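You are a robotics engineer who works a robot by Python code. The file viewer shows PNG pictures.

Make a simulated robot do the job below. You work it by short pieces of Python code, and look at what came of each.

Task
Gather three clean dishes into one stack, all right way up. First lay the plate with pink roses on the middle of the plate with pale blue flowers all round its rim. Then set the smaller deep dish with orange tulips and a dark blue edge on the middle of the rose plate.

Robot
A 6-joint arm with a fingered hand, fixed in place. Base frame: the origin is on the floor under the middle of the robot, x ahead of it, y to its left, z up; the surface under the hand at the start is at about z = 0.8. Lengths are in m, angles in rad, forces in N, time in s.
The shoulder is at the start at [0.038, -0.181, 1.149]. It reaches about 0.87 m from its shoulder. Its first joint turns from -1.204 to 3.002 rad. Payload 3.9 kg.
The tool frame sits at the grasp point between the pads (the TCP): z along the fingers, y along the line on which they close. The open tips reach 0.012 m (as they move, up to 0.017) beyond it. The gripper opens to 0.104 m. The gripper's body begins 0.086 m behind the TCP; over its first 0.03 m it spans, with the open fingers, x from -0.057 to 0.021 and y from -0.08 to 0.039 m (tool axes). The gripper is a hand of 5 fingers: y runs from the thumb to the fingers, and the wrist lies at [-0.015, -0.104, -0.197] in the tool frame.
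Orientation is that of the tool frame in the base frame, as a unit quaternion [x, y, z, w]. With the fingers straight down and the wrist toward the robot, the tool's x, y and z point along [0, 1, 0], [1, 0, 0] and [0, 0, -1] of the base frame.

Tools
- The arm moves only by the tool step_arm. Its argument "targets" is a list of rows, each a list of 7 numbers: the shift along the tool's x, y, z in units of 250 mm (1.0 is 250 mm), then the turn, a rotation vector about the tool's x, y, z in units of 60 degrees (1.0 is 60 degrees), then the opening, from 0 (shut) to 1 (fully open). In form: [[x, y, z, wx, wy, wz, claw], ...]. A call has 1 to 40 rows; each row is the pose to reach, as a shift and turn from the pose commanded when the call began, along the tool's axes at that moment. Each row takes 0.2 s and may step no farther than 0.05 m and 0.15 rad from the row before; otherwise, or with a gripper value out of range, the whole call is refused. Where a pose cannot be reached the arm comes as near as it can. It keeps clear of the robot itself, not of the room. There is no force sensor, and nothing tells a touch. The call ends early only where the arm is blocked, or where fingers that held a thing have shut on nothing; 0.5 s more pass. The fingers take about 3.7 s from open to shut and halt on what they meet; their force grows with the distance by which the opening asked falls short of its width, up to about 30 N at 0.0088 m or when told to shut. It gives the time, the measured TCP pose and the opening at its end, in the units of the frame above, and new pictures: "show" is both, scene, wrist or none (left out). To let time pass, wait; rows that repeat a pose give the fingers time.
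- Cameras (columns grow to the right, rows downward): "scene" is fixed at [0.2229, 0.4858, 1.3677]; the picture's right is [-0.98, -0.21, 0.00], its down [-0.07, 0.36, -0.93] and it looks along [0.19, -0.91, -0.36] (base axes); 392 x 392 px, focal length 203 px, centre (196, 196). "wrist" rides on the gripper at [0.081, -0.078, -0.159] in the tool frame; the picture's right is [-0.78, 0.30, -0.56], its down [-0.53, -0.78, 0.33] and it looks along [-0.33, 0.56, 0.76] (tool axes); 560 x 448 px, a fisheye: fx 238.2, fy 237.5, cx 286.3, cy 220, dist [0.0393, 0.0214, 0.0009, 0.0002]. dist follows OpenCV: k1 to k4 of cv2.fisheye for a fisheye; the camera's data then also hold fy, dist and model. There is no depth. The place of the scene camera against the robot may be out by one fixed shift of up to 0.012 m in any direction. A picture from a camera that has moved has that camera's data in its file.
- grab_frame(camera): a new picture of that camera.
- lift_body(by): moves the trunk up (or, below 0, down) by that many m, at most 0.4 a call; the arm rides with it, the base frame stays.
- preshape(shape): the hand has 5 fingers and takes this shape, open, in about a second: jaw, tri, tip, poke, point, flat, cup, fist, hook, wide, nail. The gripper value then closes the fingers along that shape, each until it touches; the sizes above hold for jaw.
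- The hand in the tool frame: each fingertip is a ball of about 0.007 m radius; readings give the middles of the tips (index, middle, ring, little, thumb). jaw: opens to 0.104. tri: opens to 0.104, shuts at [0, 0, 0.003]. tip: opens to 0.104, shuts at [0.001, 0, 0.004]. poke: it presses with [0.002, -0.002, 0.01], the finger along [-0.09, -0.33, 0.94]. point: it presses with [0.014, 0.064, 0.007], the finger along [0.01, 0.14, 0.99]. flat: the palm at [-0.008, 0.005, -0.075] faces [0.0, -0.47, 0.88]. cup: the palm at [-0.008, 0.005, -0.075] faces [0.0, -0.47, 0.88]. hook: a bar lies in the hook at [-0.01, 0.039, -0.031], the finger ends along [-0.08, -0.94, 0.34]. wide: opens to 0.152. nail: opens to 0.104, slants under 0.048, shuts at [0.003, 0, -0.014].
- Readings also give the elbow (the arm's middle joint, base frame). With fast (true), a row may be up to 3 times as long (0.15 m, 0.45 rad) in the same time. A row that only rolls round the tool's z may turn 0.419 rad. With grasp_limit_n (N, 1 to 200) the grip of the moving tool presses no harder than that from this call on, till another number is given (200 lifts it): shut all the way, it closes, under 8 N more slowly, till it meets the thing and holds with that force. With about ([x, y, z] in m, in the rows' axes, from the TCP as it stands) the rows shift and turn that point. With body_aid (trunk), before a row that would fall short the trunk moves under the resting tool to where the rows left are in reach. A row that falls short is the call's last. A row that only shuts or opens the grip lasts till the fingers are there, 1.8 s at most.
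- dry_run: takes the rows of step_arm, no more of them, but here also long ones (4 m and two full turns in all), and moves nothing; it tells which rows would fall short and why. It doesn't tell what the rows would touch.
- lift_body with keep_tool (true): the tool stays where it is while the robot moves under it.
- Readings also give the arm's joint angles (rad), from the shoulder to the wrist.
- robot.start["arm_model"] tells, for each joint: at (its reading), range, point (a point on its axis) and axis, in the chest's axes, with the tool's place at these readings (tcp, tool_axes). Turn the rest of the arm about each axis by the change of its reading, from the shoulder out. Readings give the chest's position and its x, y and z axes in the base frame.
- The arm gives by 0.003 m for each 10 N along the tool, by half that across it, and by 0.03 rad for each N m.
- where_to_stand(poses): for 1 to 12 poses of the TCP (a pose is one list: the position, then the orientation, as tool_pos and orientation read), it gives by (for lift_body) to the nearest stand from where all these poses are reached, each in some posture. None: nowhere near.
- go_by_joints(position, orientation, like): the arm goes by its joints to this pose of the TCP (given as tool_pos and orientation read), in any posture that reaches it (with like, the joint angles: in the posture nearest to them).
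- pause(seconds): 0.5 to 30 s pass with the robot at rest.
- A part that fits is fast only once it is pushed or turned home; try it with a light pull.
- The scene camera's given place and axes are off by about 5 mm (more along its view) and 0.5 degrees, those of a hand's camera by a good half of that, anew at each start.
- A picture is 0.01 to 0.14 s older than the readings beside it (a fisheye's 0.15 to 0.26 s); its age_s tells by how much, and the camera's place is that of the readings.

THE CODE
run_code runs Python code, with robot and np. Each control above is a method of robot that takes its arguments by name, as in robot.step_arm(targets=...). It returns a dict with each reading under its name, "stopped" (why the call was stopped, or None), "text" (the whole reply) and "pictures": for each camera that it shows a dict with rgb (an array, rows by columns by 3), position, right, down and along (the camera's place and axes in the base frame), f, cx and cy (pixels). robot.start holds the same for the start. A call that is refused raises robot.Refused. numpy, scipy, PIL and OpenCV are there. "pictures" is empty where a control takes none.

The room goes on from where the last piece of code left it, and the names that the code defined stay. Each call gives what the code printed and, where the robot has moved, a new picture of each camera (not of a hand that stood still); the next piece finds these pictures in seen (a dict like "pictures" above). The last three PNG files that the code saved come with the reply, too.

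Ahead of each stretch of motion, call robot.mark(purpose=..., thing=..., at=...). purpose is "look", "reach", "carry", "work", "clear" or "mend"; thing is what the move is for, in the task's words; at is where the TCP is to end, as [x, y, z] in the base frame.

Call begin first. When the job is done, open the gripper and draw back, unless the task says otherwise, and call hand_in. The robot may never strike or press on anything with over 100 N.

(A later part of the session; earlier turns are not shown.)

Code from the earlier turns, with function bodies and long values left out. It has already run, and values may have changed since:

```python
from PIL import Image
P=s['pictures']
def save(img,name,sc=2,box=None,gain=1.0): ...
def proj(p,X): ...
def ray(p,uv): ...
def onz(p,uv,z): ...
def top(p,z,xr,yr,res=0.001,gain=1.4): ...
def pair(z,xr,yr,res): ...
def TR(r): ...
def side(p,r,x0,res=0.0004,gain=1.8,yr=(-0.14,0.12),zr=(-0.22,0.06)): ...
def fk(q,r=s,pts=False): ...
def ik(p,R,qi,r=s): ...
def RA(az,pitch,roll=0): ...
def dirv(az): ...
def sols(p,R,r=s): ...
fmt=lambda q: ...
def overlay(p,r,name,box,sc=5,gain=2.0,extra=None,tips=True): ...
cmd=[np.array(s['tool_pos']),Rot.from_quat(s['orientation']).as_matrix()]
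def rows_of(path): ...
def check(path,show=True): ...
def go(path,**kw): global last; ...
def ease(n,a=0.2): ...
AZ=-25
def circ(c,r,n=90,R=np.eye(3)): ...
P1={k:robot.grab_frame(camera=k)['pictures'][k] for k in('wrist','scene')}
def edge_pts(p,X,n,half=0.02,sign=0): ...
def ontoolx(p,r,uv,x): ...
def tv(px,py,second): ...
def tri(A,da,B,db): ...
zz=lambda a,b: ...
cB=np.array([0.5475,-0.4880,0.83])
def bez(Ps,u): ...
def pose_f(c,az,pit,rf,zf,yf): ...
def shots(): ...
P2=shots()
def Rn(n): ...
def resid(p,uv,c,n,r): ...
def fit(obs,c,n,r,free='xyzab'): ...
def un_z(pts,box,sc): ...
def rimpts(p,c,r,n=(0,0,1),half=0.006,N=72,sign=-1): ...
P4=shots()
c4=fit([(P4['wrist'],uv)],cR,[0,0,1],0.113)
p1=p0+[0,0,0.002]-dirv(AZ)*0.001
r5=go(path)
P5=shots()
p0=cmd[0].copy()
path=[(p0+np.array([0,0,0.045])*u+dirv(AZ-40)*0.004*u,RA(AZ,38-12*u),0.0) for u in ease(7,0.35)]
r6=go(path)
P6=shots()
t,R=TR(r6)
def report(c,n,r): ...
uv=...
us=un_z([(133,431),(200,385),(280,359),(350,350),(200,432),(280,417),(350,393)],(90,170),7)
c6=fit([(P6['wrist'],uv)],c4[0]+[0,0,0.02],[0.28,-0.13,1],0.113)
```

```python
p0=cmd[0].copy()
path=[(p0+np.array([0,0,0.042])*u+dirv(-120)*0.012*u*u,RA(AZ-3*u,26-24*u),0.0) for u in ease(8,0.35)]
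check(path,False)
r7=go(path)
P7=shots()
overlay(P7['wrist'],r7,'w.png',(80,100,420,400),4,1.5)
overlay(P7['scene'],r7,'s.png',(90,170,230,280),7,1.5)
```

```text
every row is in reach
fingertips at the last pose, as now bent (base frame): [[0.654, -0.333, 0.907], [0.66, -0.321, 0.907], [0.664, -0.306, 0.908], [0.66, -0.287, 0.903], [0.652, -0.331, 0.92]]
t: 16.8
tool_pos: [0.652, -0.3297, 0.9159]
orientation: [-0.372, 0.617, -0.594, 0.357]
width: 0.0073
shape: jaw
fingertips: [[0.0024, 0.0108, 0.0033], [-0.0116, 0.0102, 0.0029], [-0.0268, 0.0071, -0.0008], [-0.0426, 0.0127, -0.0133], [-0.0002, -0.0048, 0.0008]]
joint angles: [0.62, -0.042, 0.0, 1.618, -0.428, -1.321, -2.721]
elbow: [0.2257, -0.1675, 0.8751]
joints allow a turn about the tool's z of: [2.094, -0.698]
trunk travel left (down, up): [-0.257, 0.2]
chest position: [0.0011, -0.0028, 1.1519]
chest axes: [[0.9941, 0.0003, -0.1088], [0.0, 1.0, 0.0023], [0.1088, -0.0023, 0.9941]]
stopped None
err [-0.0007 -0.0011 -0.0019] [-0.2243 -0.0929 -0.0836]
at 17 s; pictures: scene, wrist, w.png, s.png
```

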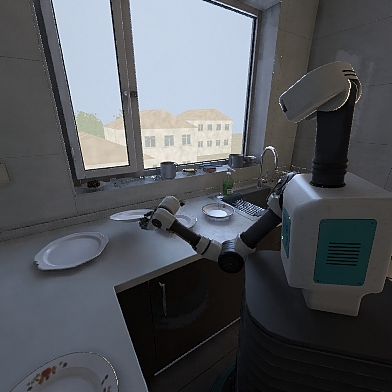

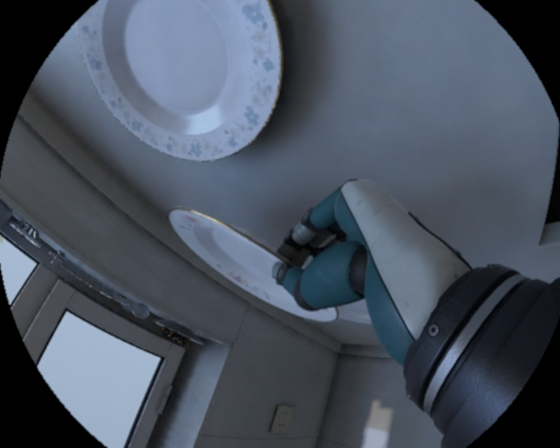

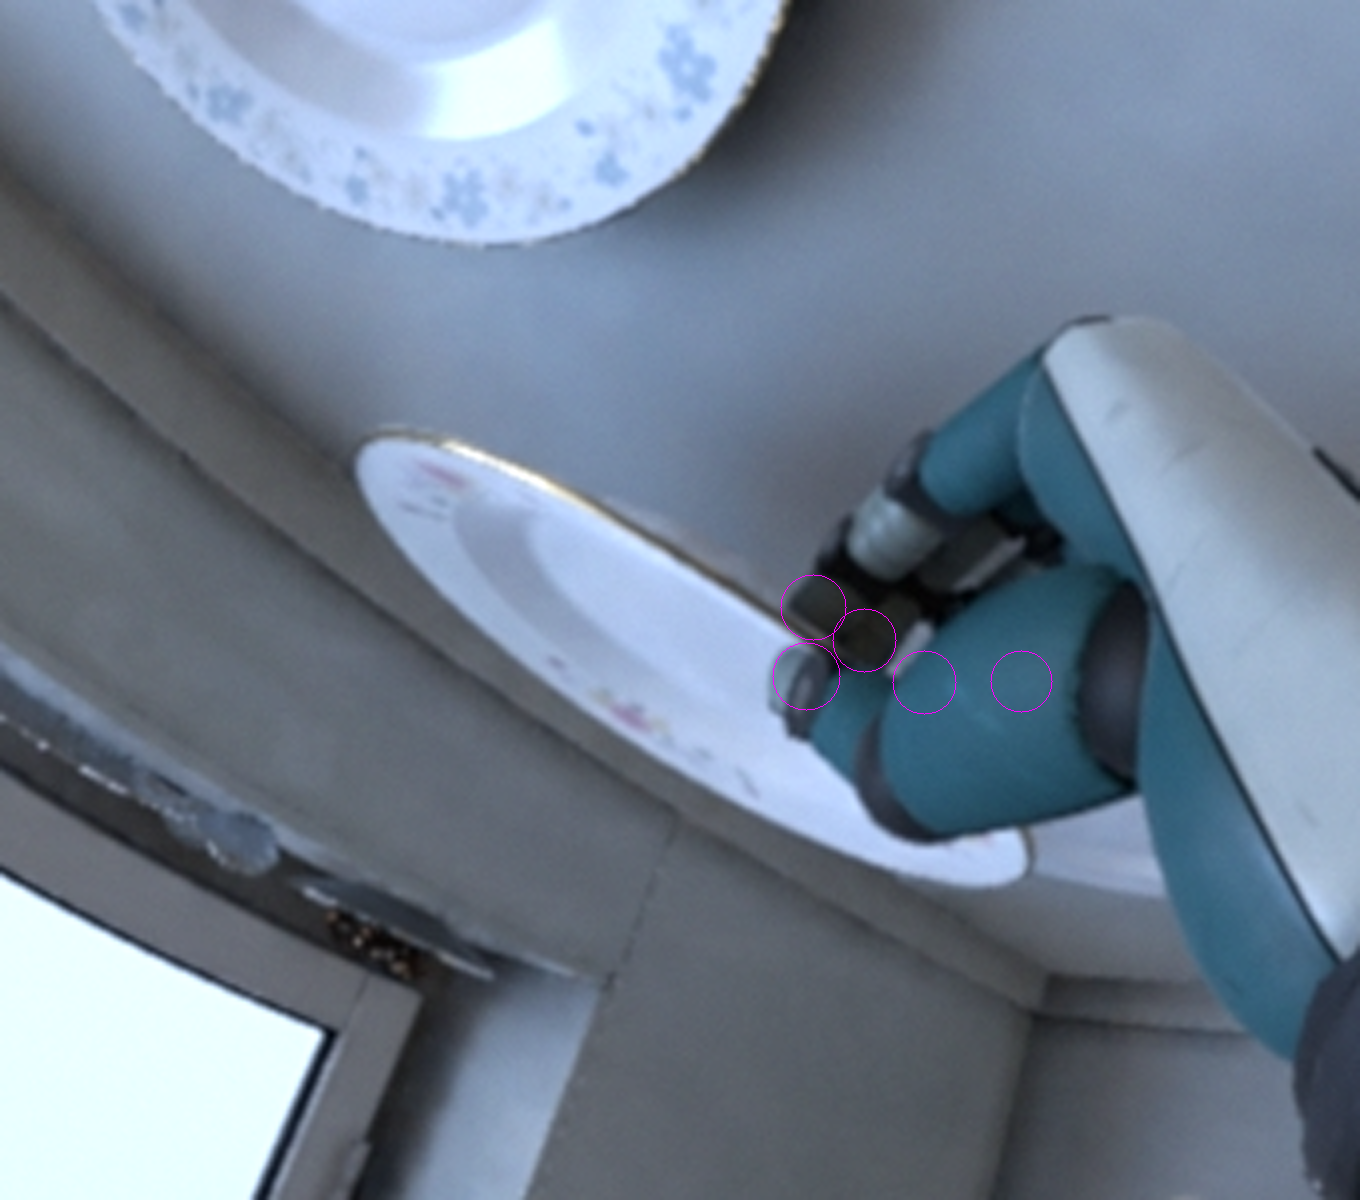

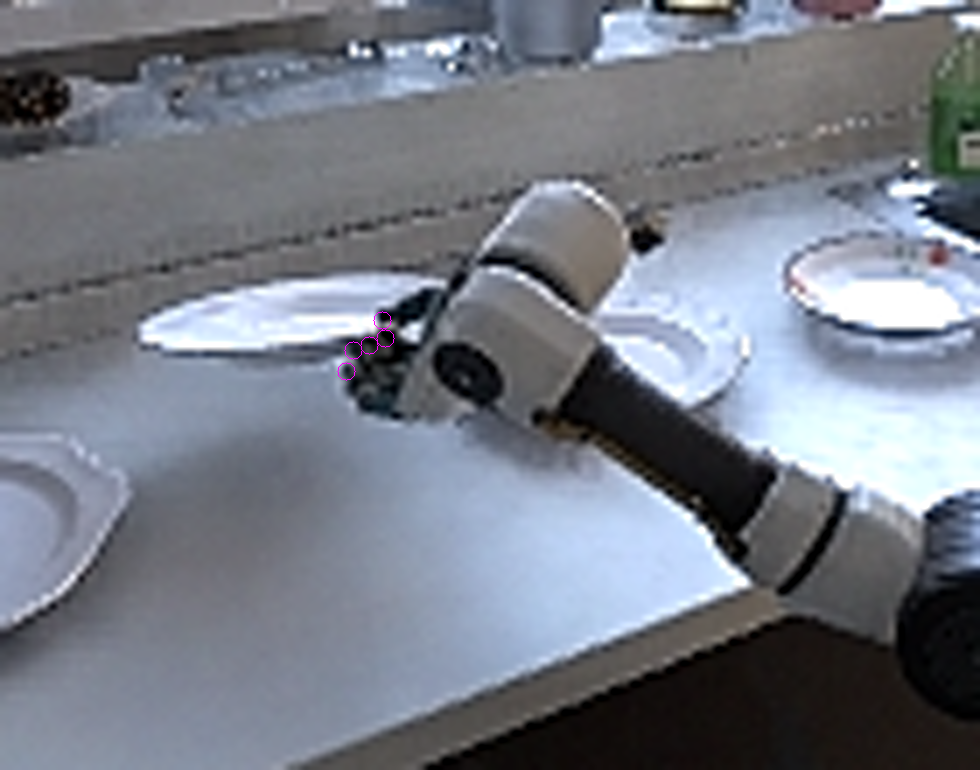

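```python
uv=un_z([(353,470),(368,438),(400,428),(450,439),(520,468),(600,507),(700,562),(770,605),(1030,855),(1015,880),(970,887),(900,873),(800,835),(700,782),(600,722),(500,645),(420,570),(372,510)],(80,100),4)
us=un_z([(137,335),(170,308),(230,289),(300,277),(380,271),(170,351),(240,352),(310,346)],(90,170),7)
t,R=TR(r7)
c7=fit([(P7['wrist'],uv)],t+R@[0,0,0.093],[0.1,-0.1,1],0.113);print(c7);ct,nt=report(c7[0],c7[1],r7)
print(fit([(P7['wrist'],uv),(P7['scene'],us)],c7[0],c7[1],0.113))
print('lowest foot',circ(c7[0]-0.027*c7[1],0.058,R=Rn(c7[1]))[:,2].min())
for nm,PP in(('w6',P6),('w7',P7)):
    print(nm,fit([(PP['wrist'],rimpts(PP['wrist'],cB,0.113))],cB,[0,0,1],0.113,'xyz'))
print(fit([(p['wrist'],rimpts(p['wrist'],cB,0.113)) for p in(P,P1,P2,P4,P5,P6,P7)],cB,[0,0,1],0.113,'xyzr'))
```

```text
(array([ 0.7407, -0.3676,  0.9016]), array([ 0.1077, -0.1967,  0.9745]), np.float64(0.113), np.float64(0.36887064220976046))
tip radii [0.093  0.0927 0.0984 0.113  0.0974] heights [-0.0128 -0.0141 -0.0135 -0.0228  0.0018]
tilt 12.959638121361323 toward az -61.29189481477165 | in tool: c [-0.0081  0.0106  0.0966] n [ 0.1248 -0.9809  0.1493] pitch for level -8.65418592328491
(array([ 0.7405, -0.3676,  0.9017]), array([ 0.1078, -0.1962,  0.9746]), np.float64(0.113), np.float64(0.3967958649406937))
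lowest foot 0.8622530232083727
w6 (array([ 0.5485, -0.4869,  0.8267]), array([0., 0., 1.]), np.float64(0.113), np.float64(1.9945475008029054))
w7 (array([ 0.5488, -0.486 ,  0.8276]), array([0., 0., 1.]), np.float64(0.113), np.float64(1.2754943874712663))
(array([ 0.5484, -0.487 ,  0.8268]), array([0., 0., 1.]), np.float64(0.1134292756806889), np.float64(1.598373849540743))
at 17 s; pictures: none, as the robot has not moved
```

```python
cB=np.array([0.5485,-0.4868,0.827])
for roll in(-7,7): print(roll,RA(-30,2,roll)@nt)
for az in(-25,-30,-35,-40):
    q=np.array(r7['joint angles'])
    for pit,z,roll,rr in((2,0.916,-7,0.114),(2,0.87,-7,0.114),(12,0.86,-5,0.114),(24,0.852,-3,0.112),(35,0.846,0,0.108),(35,0.85,0,0.14)):
        q,e=ik(np.r_[cB[:2],z]-dirv(az)*rr,RA(az,pit,roll),q,r7);print(az,pit,z,fmt(q),'%.4f'%e,fk(q,r7,True)[2][3])
```

```text
-7 [ 0.1569 -0.0956  0.983 ]
7 [ 0.0365 -0.3021  0.9526]
-25 2 0.916 -0.25  0.95  2.35  0.06 -1.33 -2.11 0.0000 [ 0.001  -0.4496  0.9593]
-25 2 0.87 -0.22  0.70  2.24 -0.06 -1.25 -2.30 0.0000 [-0.0125 -0.3933  0.9   ]
-25 12 0.86 -0.16  0.81  2.26  0.20 -1.39 -2.28 0.0000 [ 0.0079 -0.4194  0.9212]
-25 24 0.852 -0.04  0.89  2.23  0.50 -1.56 -2.28 0.0000 [ 0.0389 -0.4368  0.9386]
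-25 35 0.846  0.12  0.88  2.14  0.72 -1.73 -2.31 0.0000 [ 0.0727 -0.4351  0.9391]
-25 35 0.85 -0.08  1.14  2.28  0.84 -1.54 -2.08 0.0000 [ 0.043  -0.4805  1.0082]
-30 2 0.916 -0.02  0.56  2.31 -0.09 -1.51 -2.43 0.0000 [ 0.0325 -0.3569  0.8681]
-30 2 0.87 -0.08  0.48  2.21 -0.18 -1.36 -2.44 0.0000 [ 0.0131 -0.3315  0.8546]
-30 12 0.86 -0.02  0.56  2.23  0.05 -1.54 -2.42 0.0000 [ 0.0345 -0.3561  0.8675]
-30 24 0.852  0.09  0.66  2.20  0.33 -1.73 -2.37 0.0000 [ 0.0652 -0.3823  0.8869]
-30 35 0.846  0.21  0.72  2.12  0.58 -1.86 -2.32 0.0000 [ 0.0949 -0.3978  0.9045]
-30 35 0.85  0.10  0.81  2.25  0.65 -1.84 -2.19 0.0000 [ 0.0676 -0.4189  0.9202]
-35 2 0.916  0.10  0.35  2.25 -0.26 -1.58 -2.56 0.0000 [ 0.0659 -0.2943  0.8382]
-35 2 0.87  0.02  0.31  2.16 -0.32 -1.42 -2.51 0.0000 [ 0.0403 -0.2812  0.8326]
-35 12 0.86  0.08  0.39  2.18 -0.11 -1.62 -2.50 0.0000 [ 0.0624 -0.3048  0.842 ]
-35 24 0.852  0.19  0.49  2.15  0.16 -1.83 -2.43 0.0000 [ 0.092  -0.3356  0.8602]
-35 35 0.846  0.28  0.58  2.08  0.44 -1.95 -2.33 0.0000 [ 0.1176 -0.3621  0.8824]
-35 35 0.85  0.21  0.59  2.21  0.45 -1.99 -2.26 0.0000 [ 0.0971 -0.3652  0.8794]
-40 2 0.916  0.18  0.21  2.18 -0.42 -1.60 -2.61 0.0000 [ 0.0938 -0.248   0.8283]
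-40 2 0.87  0.10  0.19  2.10 -0.45 -1.45 -2.54 0.0000 [ 0.0657 -0.2415  0.8235]
-40 12 0.86  0.17  0.26  2.12 -0.25 -1.66 -2.53 0.0000 [ 0.0879 -0.2641  0.8312]
-40 24 0.852  0.26  0.36  2.09  0.01 -1.88 -2.46 0.0000 [ 0.1164 -0.2971  0.8477]
-40 35 0.846  0.35  0.47  2.03  0.30 -2.01 -2.33 0.0005 [ 0.1382 -0.3305  0.8697]
-40 35 0.85  0.25  0.50  2.18  0.34 -2.01 -2.26 0.0084 [ 0.1092 -0.3372  0.8648]
at 17 s; pictures: none, as the robot has not moved
```

```python
AZB=-28
Rh=RA(AZB,2,-7)
S=0.016   # the plate is set a little toward the hand, so the fingers stay off the blue rim
ph=np.r_[cB[:2],0]-dirv(AZB)*S-Rh@ct;ph[2]=0.882
p0=cmd[0].copy()
path=[]
for u in ease(14,0.3):
    p=bez([p0,p0*0.6+ph*0.4+[0,0,0.02],ph+[0,0,0.04],ph],u)
    path.append((p,RA(AZB,2,-7*min(1,1.5*u)),0.0))
check(path)
d=robot.dry_run(targets=rows_of(path))['text']
if d.startswith('every'):
    robot.mark(purpose='carry',thing='plate with pink roses',at=[float(ph[0]),float(ph[1]),0.846])
    r8=go(path)
    P8=shots()
    t,R=TR(r8)
    overlay(P8['wrist'],r8,'w.png',(80,100,420,400),4,1.5,[circ(t+R@ct,0.113,R=Rn(R@nt)),circ(cB,0.113)])
    overlay(P8['scene'],r8,'s.png',(120,160,260,270),7,1.3,[circ(t+R@ct,0.113,R=Rn(R@nt)),circ(cB,0.113)])
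```

```text
0 [ 0.6497 -0.3302  0.918 ] d 0.003 r 0.002 c 0.00  0.61 -0.03  1.63 -0.42 -1.32 -2.72 err 0.0000
1 [ 0.6404 -0.3353  0.9186] d 0.011 r 0.007 c 0.00  0.59 -0.02  1.67 -0.41 -1.34 -2.73 err 0.0000
2 [ 0.6244 -0.3439  0.9194] d 0.018 r 0.011 c 0.00  0.55  0.00  1.73 -0.39 -1.37 -2.75 err 0.0000
3 [ 0.6012 -0.3565  0.9201] d 0.026 r 0.016 c 0.00  0.49  0.04  1.83 -0.36 -1.41 -2.76 err 0.0000
4 [ 0.5728 -0.3718  0.9202] d 0.032 r 0.019 c 0.00  0.42  0.11  1.93 -0.31 -1.45 -2.76 err 0.0000
5 [ 0.5449 -0.3868  0.9192] d 0.032 r 0.019 c 0.00  0.34  0.18  2.03 -0.26 -1.48 -2.74 err 0.0000
6 [ 0.5185 -0.4011  0.917 ] d 0.030 r 0.019 c 0.00  0.25  0.27  2.11 -0.21 -1.50 -2.70 err 0.0000
7 [ 0.4948 -0.4139  0.9134] d 0.027 r 0.019 c 0.00  0.15  0.37  2.18 -0.16 -1.49 -2.63 err 0.0000
8 [ 0.4746 -0.4248  0.9082] d 0.024 r 0.012 c 0.00  0.05  0.48  2.23 -0.11 -1.47 -2.54 err 0.0000
9 [ 0.4591 -0.4332  0.9012] d 0.019 r 0.000 c 0.00 -0.05  0.58  2.26 -0.07 -1.43 -2.43 err 0.0000
10 [ 0.4505 -0.4378  0.8938] d 0.012 r 0.000 c 0.00 -0.11  0.64  2.27 -0.06 -1.38 -2.35 err 0.0000
11 [ 0.4472 -0.4396  0.8876] d 0.007 r 0.000 c 0.00 -0.14  0.66  2.26 -0.07 -1.36 -2.33 err 0.0000
12 [ 0.4464 -0.44    0.8834] d 0.004 r 0.000 c 0.00 -0.15  0.65  2.26 -0.08 -1.34 -2.33 err 0.0000
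13 [ 0.4463 -0.4401  0.882 ] d 0.001 r 0.000 c 0.00 -0.15  0.65  2.25 -0.08 -1.34 -2.33 err 0.0000
every row is in reach
fingertips at the last pose, as now bent (base frame): [[0.447, -0.446, 0.871], [0.453, -0.433, 0.87], [0.457, -0.418, 0.871], [0.453, -0.4, 0.864], [0.447, -0.442, 0.886]]
t: 20.4
tool_pos: [0.4458, -0.4421, 0.8822]
orientation: [0.406, -0.595, 0.615, -0.32]
width: 0.0072
shape: jaw
fingertips: [[0.0025, 0.0102, 0.0033], [-0.0117, 0.0108, 0.0033], [-0.0268, 0.0071, -0.0008], [-0.0426, 0.0127, -0.0133], [0.0005, -0.0044, 0.0003]]
joint angles: [-0.14, 0.634, 0.0, 2.26, -0.084, -1.356, -2.346]
elbow: [0.0003, -0.374, 0.8841]
joints allow a turn about the tool's z of: [0.175, -0.524]
trunk travel left (down, up): [-0.257, 0.2]
chest position: [-0.0007, -0.004, 1.1519]
chest axes: [[0.9942, 0.0004, -0.1071], [0.0, 1.0, 0.0036], [0.1071, -0.0036, 0.9942]]
stopped None
err [-0.0005 -0.002   0.0002] [-0.2154  0.1784  0.1887]
at 20 s; pictures: scene, wrist, w.png, s.png
```

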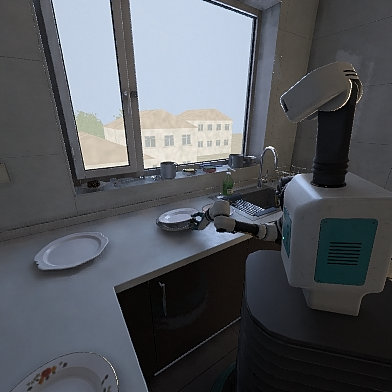

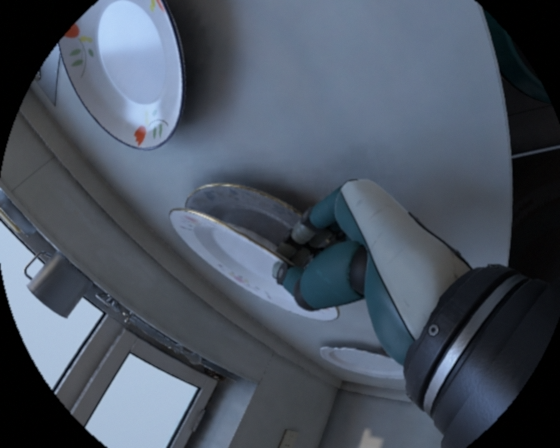

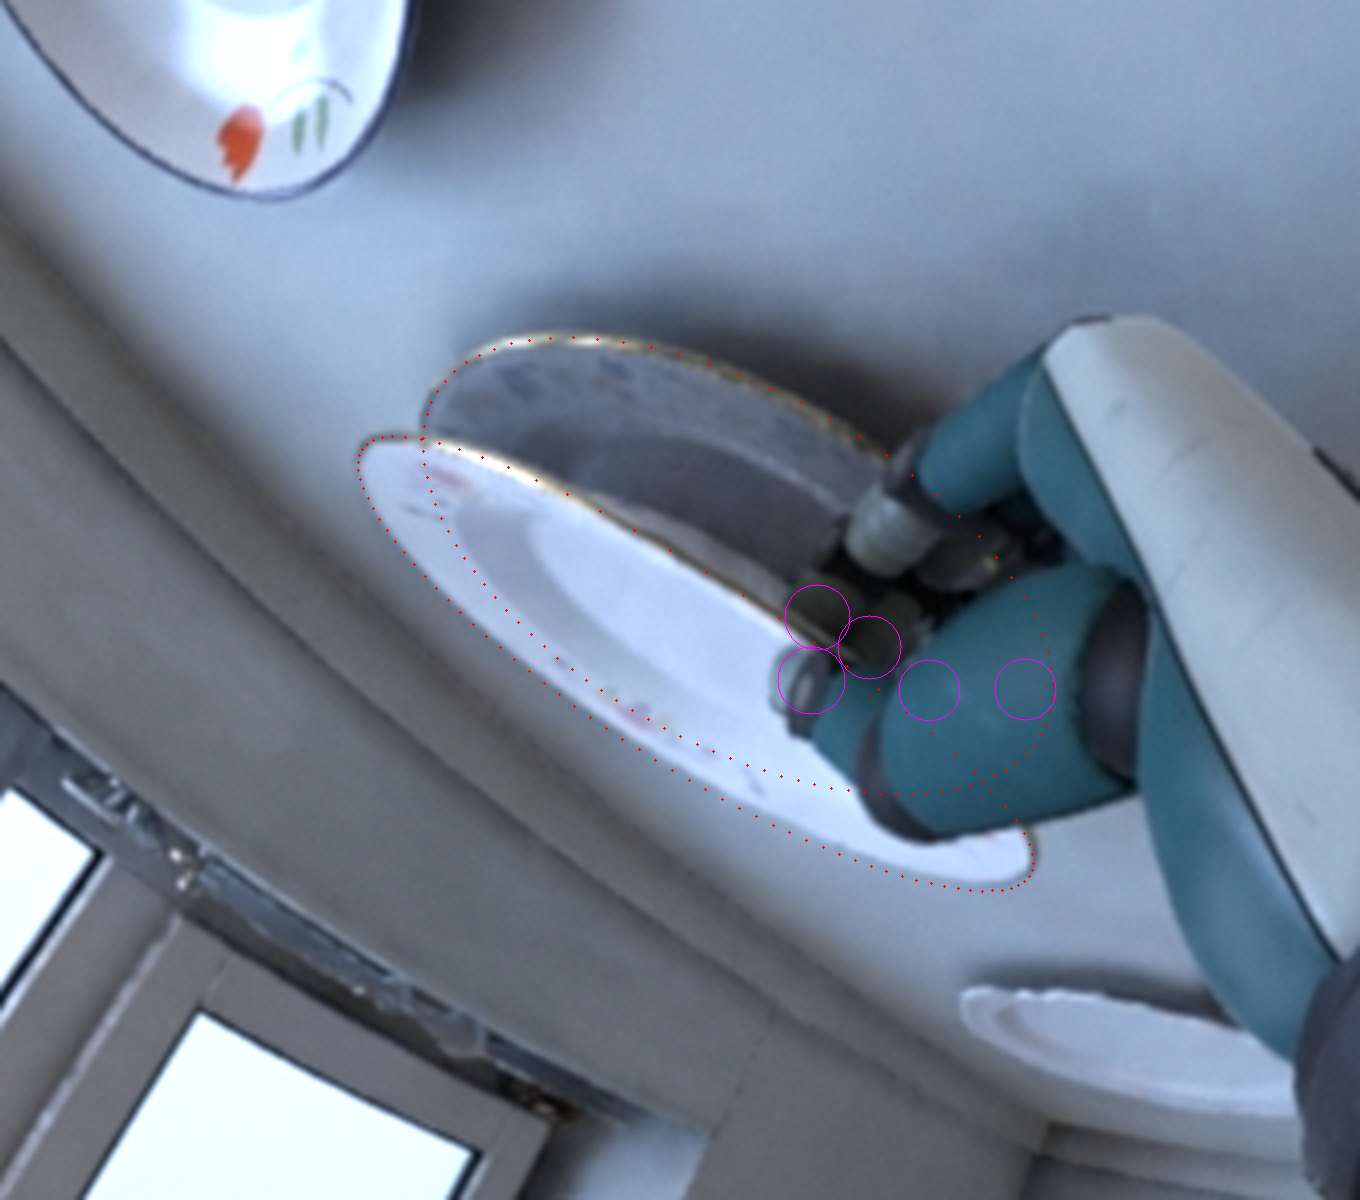

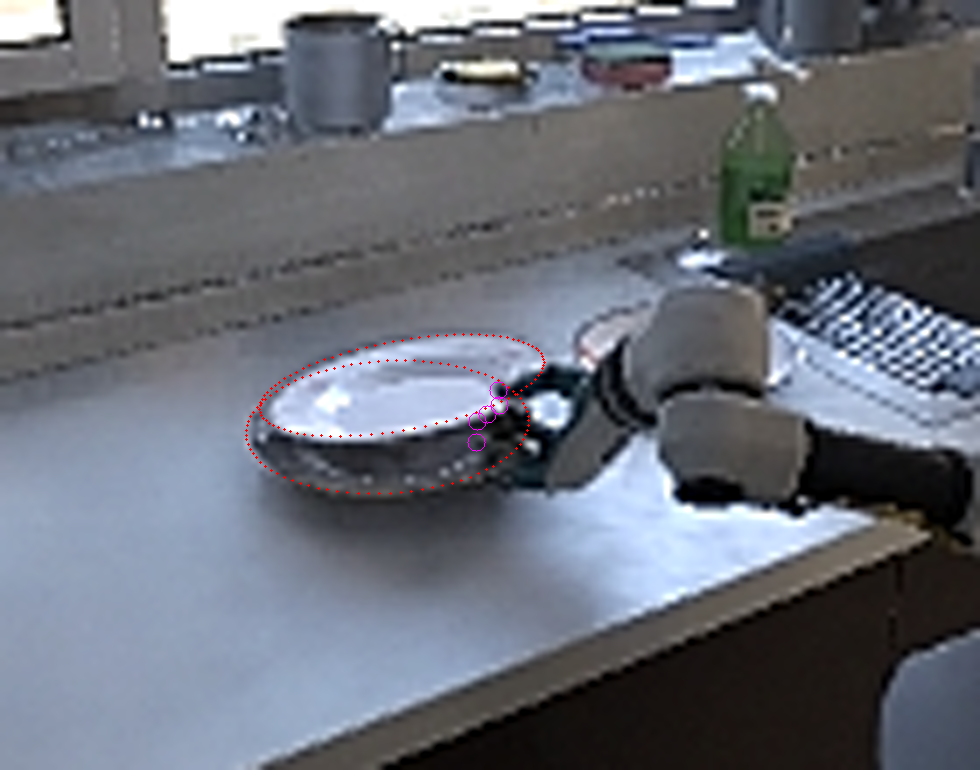

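```python
ft=np.array([-0.008,0.0105,0.003])
F0=cmd[0]+cmd[1]@ft;print(F0,(cB-F0)@dirv(AZB),(cB-F0)@dirv(AZB+90))
F1=np.r_[cB[:2],0.8375]-dirv(AZB)*0.110+[0,0.001,0]
path=[]
for u in ease(10,0.35):
    R=RA(AZB,2+26*u**1.6,-7+5*u**1.6);F=F0+(F1-F0)*u
    path.append((F-R@ft,R,0.0))
check(path)
r9=go(path)
P9=shots()
t,R=TR(r9);print(np.array(r9['fingertips'])@R.T+t)
overlay(P9['wrist'],r9,'w.png',(80,100,420,400),4,1.5,[circ(cB,0.113)])
overlay(P9['scene'],r9,'s.png',(140,180,230,250),11,1.3,[circ(cB,0.113)])
```

```text
[ 0.4517 -0.4354  0.8705] 0.10957347734237217 6.49025245858733e-05
0 [ 0.4463 -0.4401  0.8813] d 0.001 r 0.001 c 0.00 -0.14  0.63  2.25 -0.08 -1.34 -2.35 err 0.0000
1 [ 0.4464 -0.44    0.8791] d 0.002 r 0.008 c 0.00 -0.14  0.63  2.25 -0.08 -1.35 -2.35 err 0.0000
2 [ 0.4465 -0.4401  0.8756] d 0.004 r 0.025 c 0.00 -0.13  0.64  2.24 -0.05 -1.37 -2.35 err 0.0000
3 [ 0.4469 -0.4402  0.8706] d 0.005 r 0.051 c 0.00 -0.11  0.66  2.25  0.02 -1.41 -2.35 err 0.0000
4 [ 0.4475 -0.4405  0.8656] d 0.005 r 0.067 c 0.00 -0.09  0.69  2.24  0.11 -1.46 -2.34 err 0.0000
5 [ 0.4481 -0.4409  0.8605] d 0.005 r 0.081 c 0.00 -0.05  0.73  2.24  0.22 -1.53 -2.33 err 0.0000
6 [ 0.4489 -0.4414  0.8553] d 0.005 r 0.093 c 0.00 -0.00  0.76  2.22  0.34 -1.60 -2.32 err 0.0000
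7 [ 0.4494 -0.4417  0.8515] d 0.004 r 0.073 c 0.00  0.04  0.79  2.20  0.44 -1.65 -2.32 err 0.0000
8 [ 0.4498 -0.4419  0.8492] d 0.002 r 0.047 c 0.00  0.07  0.79  2.18  0.50 -1.68 -2.31 err 0.0000
9 [ 0.4499 -0.442   0.8484] d 0.001 r 0.016 c 0.00  0.08  0.80  2.18  0.51 -1.70 -2.32 err 0.0000
every row is in reach
fingertips at the last pose, as now bent (base frame): [[0.446, -0.446, 0.837], [0.453, -0.432, 0.836], [0.458, -0.418, 0.841], [0.453, -0.398, 0.841], [0.451, -0.444, 0.851]]
t: 22.9
tool_pos: [0.449, -0.4431, 0.8499]
orientation: [-0.453, 0.725, -0.449, 0.259]
width: 0.0043
shape: jaw
fingertips: [[0.0077, 0.0106, 0.0047], [-0.0121, 0.011, 0.0049], [-0.0274, 0.0089, 0.0008], [-0.0426, 0.0127, -0.0133], [0.0019, -0.0007, -0.0008]]
joint angles: [0.072, 0.801, 0.0, 2.197, 0.508, -1.702, -2.304]
elbow: [0.0605, -0.4196, 0.9169]
joints allow a turn about the tool's z of: [0.175, -0.349]
trunk travel left (down, up): [-0.257, 0.2]
chest position: [-0.0006, -0.0041, 1.1519]
chest axes: [[0.9942, 0.0004, -0.1071], [0.0, 1.0, 0.0036], [0.1071, -0.0036, 0.9942]]
stopped None
err [-0.0009 -0.0011  0.0015] [ 0.4585  0.0371 -0.0092]
[[ 0.4447 -0.4499  0.8386]
 [ 0.4537 -0.4323  0.8375]
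 [ 0.4583 -0.4174  0.8408]
 [ 0.4526 -0.3973  0.8435]
 [ 0.4478 -0.4446  0.8509]]
at 23 s; pictures: scene, wrist, w.png, s.png
```

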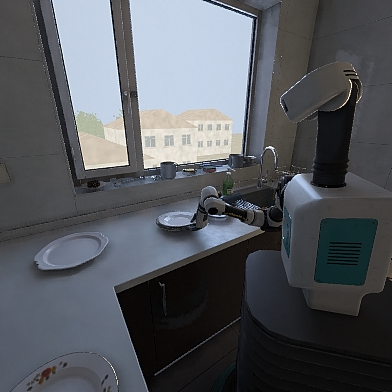

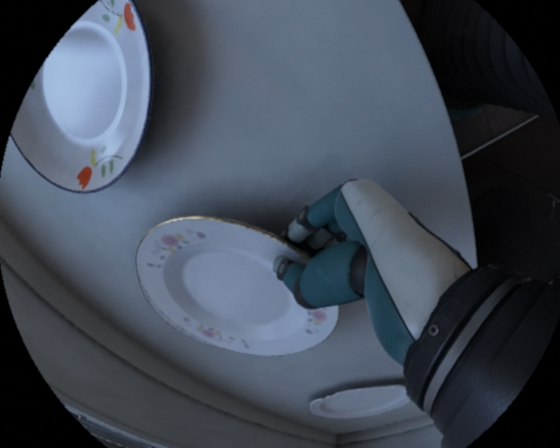

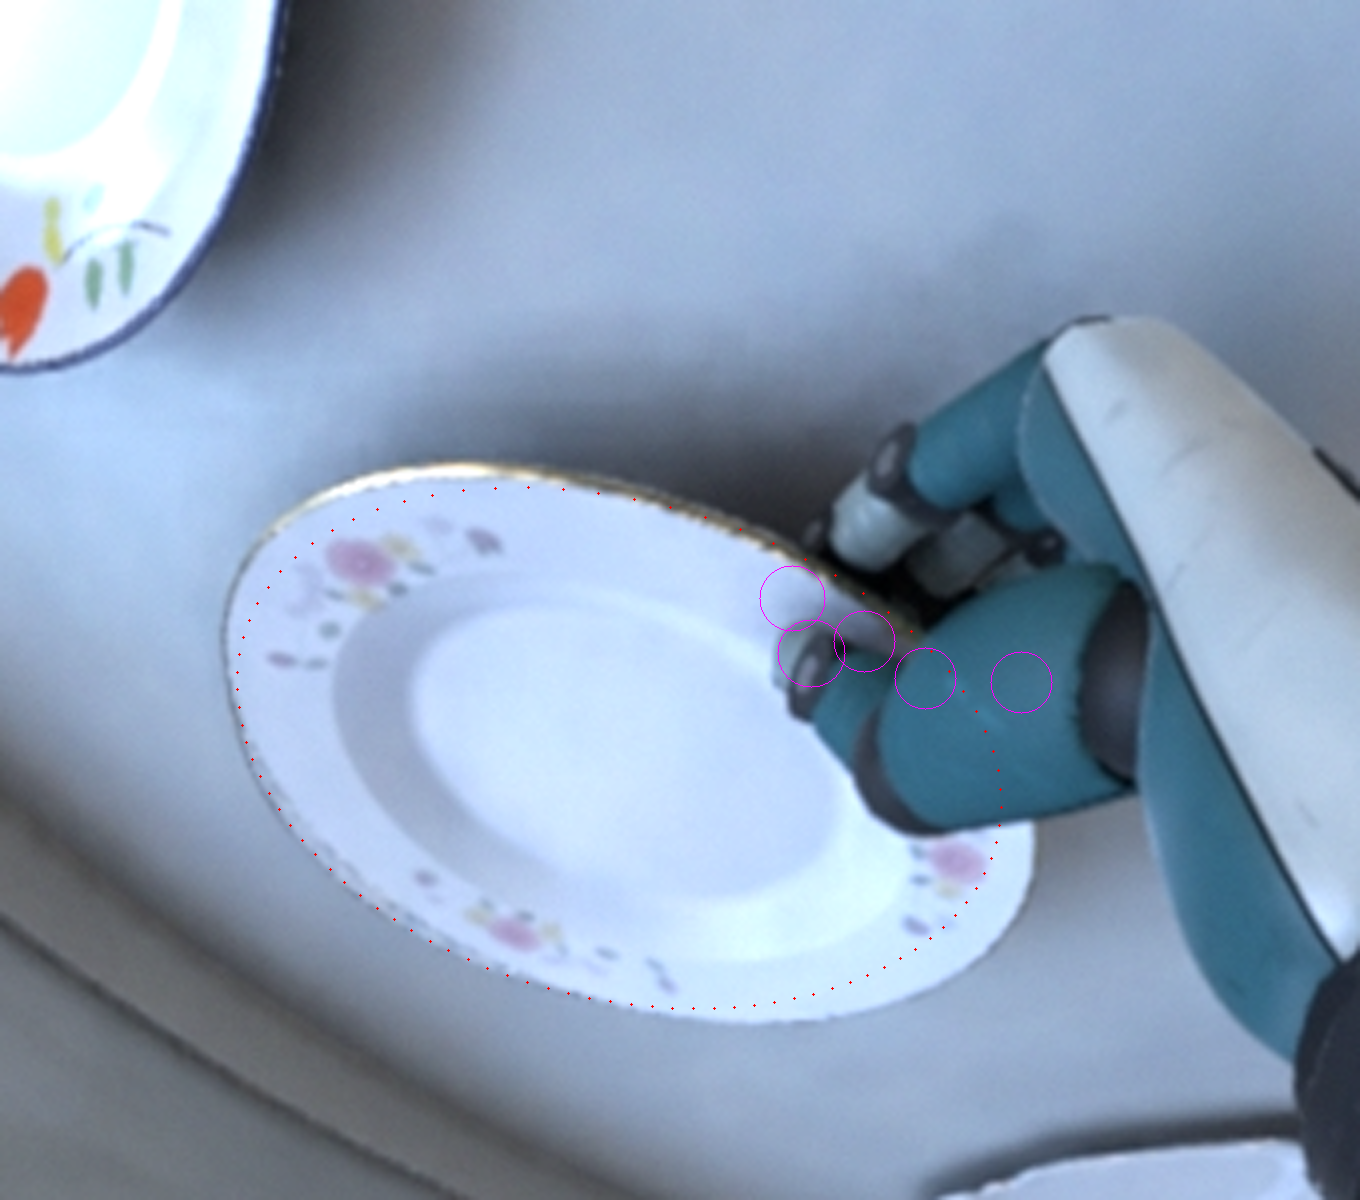

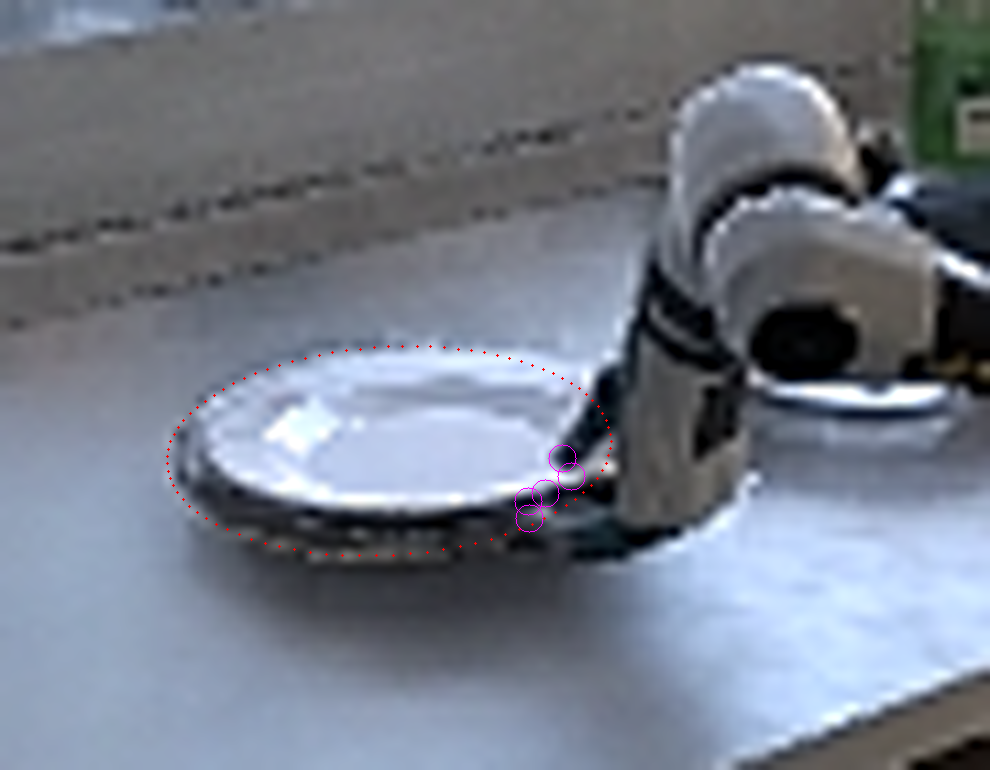

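```python
uv=un_z([(221,650),(232,580),(270,522),(330,484),(410,464),(490,461),(580,472),(670,497),(760,530),(840,572),(1035,850),(1022,915),(975,972),(900,1006),(800,1023),(700,1020),(600,1001),(500,968),(400,920),(320,858),(260,785),(230,715)],(80,100),4)
c9=fit([(P9['wrist'],uv)],cB+[0,0,0.01],[0.1,-0.05,1],0.113);print(c9);report(c9[0],c9[1],r9)
print('offset along, left',(c9[0]-cB)@dirv(AZB),(c9[0]-cB)@dirv(AZB+90))
C=circ(c9[0],0.113,R=Rn(c9[1]));print(C[:,2].min(),C[:,2].max())
```

```text
(array([ 0.5296, -0.4853,  0.8441]), array([ 0.051 , -0.0928,  0.9944]), np.float64(0.113), np.float64(0.8246743429100875))
tip radii [0.0912 0.0915 0.0976 0.1162 0.0916] heights [-0.0131 -0.0153 -0.0132 -0.0127 -0.0011]
tilt 6.080029424834838 toward az -61.20879327792056 | in tool: c [ 0.0007 -0.0369  0.0834] n [ 0.0905 -0.9201 -0.3812] pitch for level 22.50387171880773
offset along, left -0.017399259039585547 -0.007534864769884231
0.8321000515631003 0.8560320763514324
at 23 s; pictures: none, as the robot has not moved
```

```python
path=[]
for rr,z,w,l in((0.110,0.8378,0.0125,0.0005),(0.110,0.8372,0.016,0.002),(0.112,0.836,0.020,0.003),(0.116,0.8337,0.025,0.004),(0.122,0.830,0.030,0.004),(0.130,0.828,0.034,0.004),(0.140,0.829,0.034,0.003),(0.149,0.833,0.034,0.002),(0.154,0.838,0.034,0.001)):
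    R=RA(AZB,28,-2);F=np.r_[cB[:2],z]-dirv(AZB)*rr+[0,0.001,0]+dirv(AZB+90)*l
    path.append((F-R@np.array([-0.008,0.0065+w/2,0.003]),R,w/0.104))
check(path,False)
robot.mark(purpose='clear',thing='plate with pink roses',at=[float(v) for v in path[-1][0]])
r10=go(path)
P10=shots()
t,R=TR(r10);print(np.array(r10['fingertips'])@R.T+t)
overlay(P10['wrist'],r10,'w.png',(80,100,420,400),4,1.5,[circ(cB,0.113)])
overlay(P10['scene'],r10,'s.png',(140,180,230,250),11,1.3,[circ(cB,0.113)])
```

```text
every row is in reach
fingertips at the last pose, as now bent (base frame): [[0.412, -0.432, 0.848], [0.421, -0.413, 0.847], [0.426, -0.398, 0.85], [0.42, -0.379, 0.853], [0.415, -0.426, 0.861]]
t: 25.9
tool_pos: [0.4157, -0.424, 0.8606]
orientation: [-0.455, 0.726, -0.447, 0.257]
width: 0.0349
shape: jaw
fingertips: [[0.0061, 0.0239, 0.0025], [-0.0115, 0.0237, 0.004], [-0.0264, 0.0251, 0.0003], [-0.043, 0.0258, -0.0121], [-0.0006, -0.025, 0.0027]]
joint angles: [-0.084, 0.979, 0.0, 2.354, 0.592, -1.651, -2.096]
elbow: [0.0354, -0.4544, 0.9627]
joints allow a turn about the tool's z of: [0.0, -0.349]
trunk travel left (down, up): [-0.257, 0.2]
chest position: [-0.001, -0.0039, 1.1519]
chest axes: [[0.9943, 0.0004, -0.1067], [0.0, 1.0, 0.0035], [0.1067, -0.0035, 0.9943]]
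stopped None
err [-0.0014 -0.0011  0.0002] [ 0.0775  0.0269 -0.167 ]
[[ 0.4046 -0.426   0.8385]
 [ 0.4138 -0.411   0.8374]
 [ 0.4171 -0.3959  0.8374]
 [ 0.4147 -0.3759  0.842 ]
 [ 0.4289 -0.4292  0.8814]]
at 26 s; pictures: scene, wrist, w.png, s.png
```

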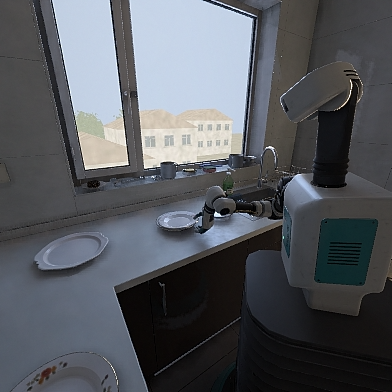

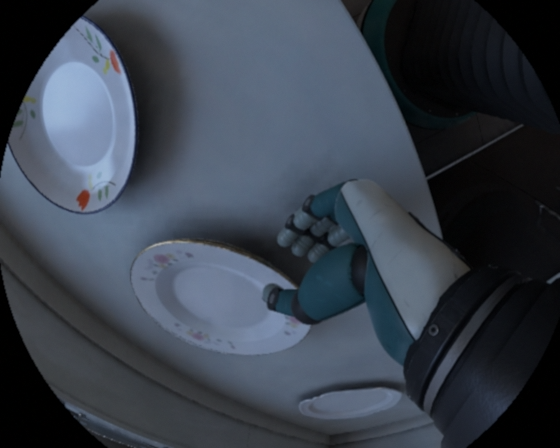

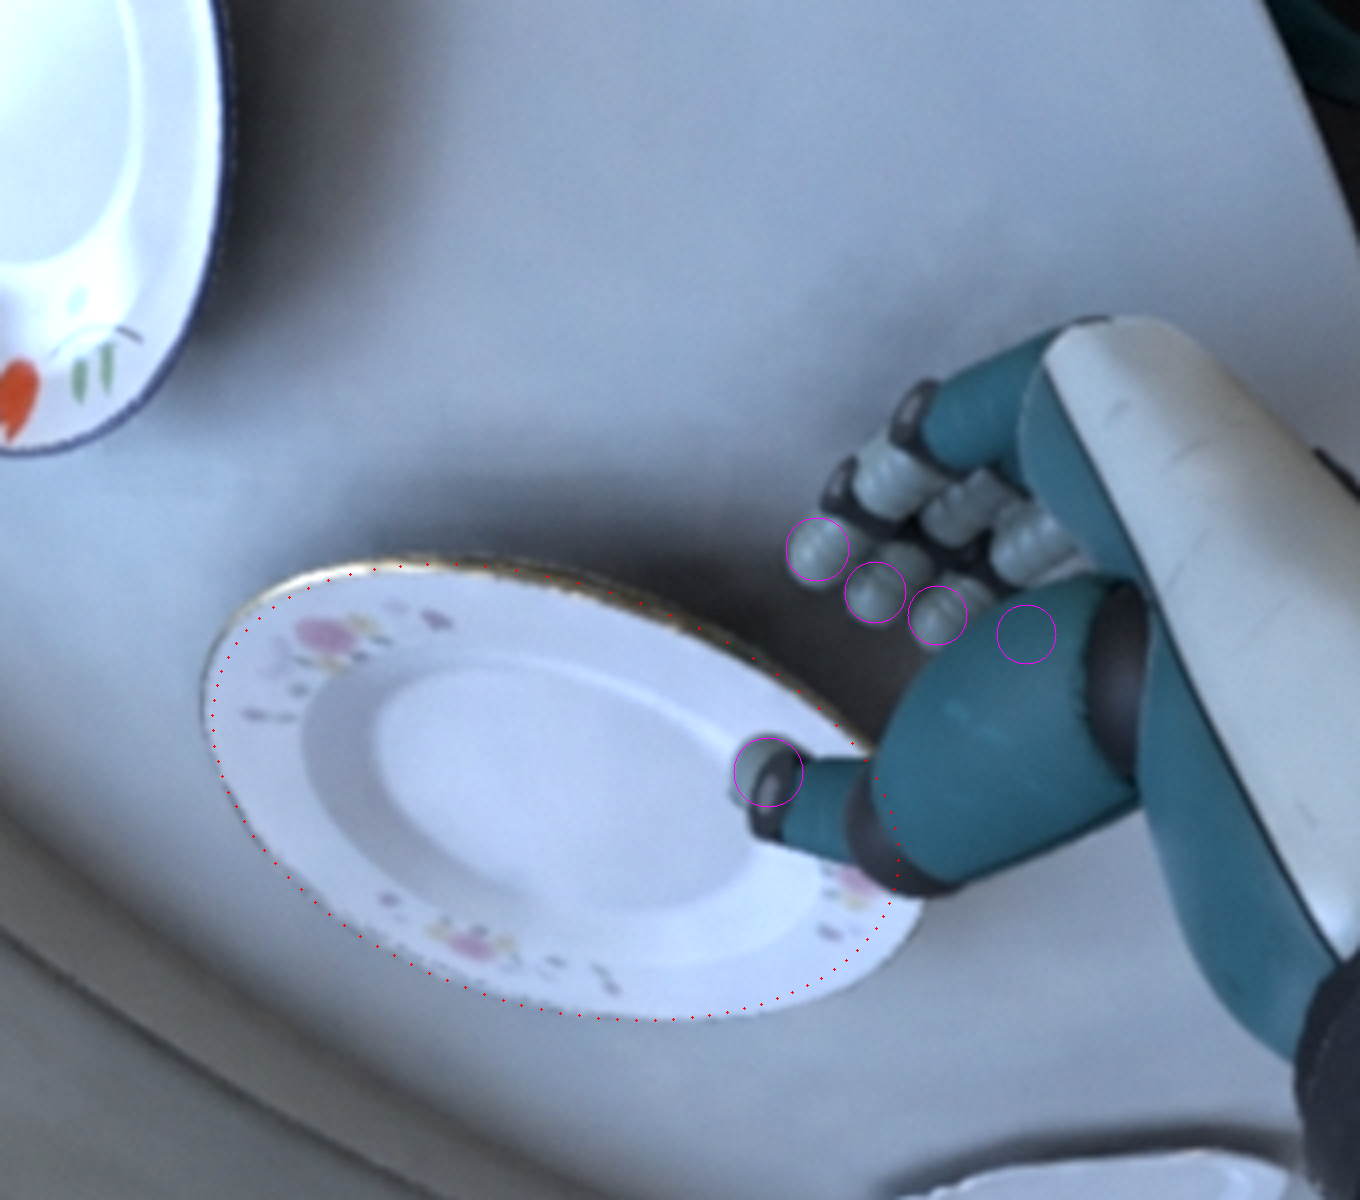

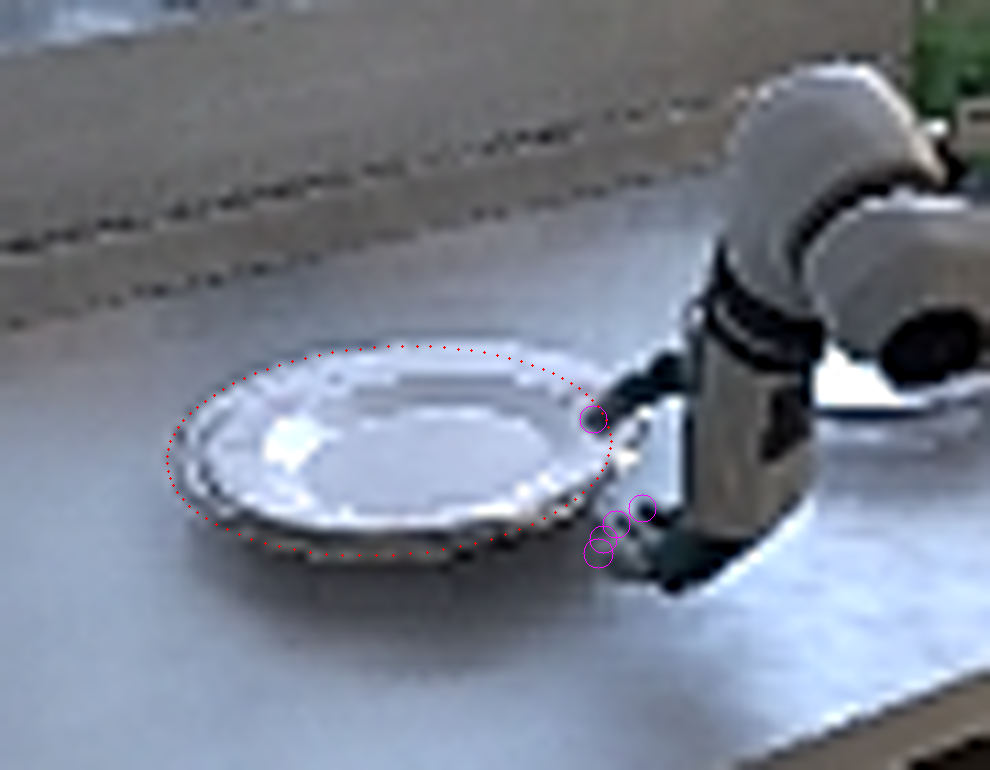

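```python
overlay(P10['wrist'],r10,'w.png',(120,225,320,365),7,1.6,tips=False)
Image.fromarray(np.hstack([top(P10['wrist'],0.838,(0.39,0.69),(-0.64,-0.34),0.0004,1.4),top(P10['scene'],0.838,(0.39,0.69),(-0.64,-0.34),0.0004,1.1)])).save('a.png')
```

```text
at 26 s; pictures: w.png, a.png
```

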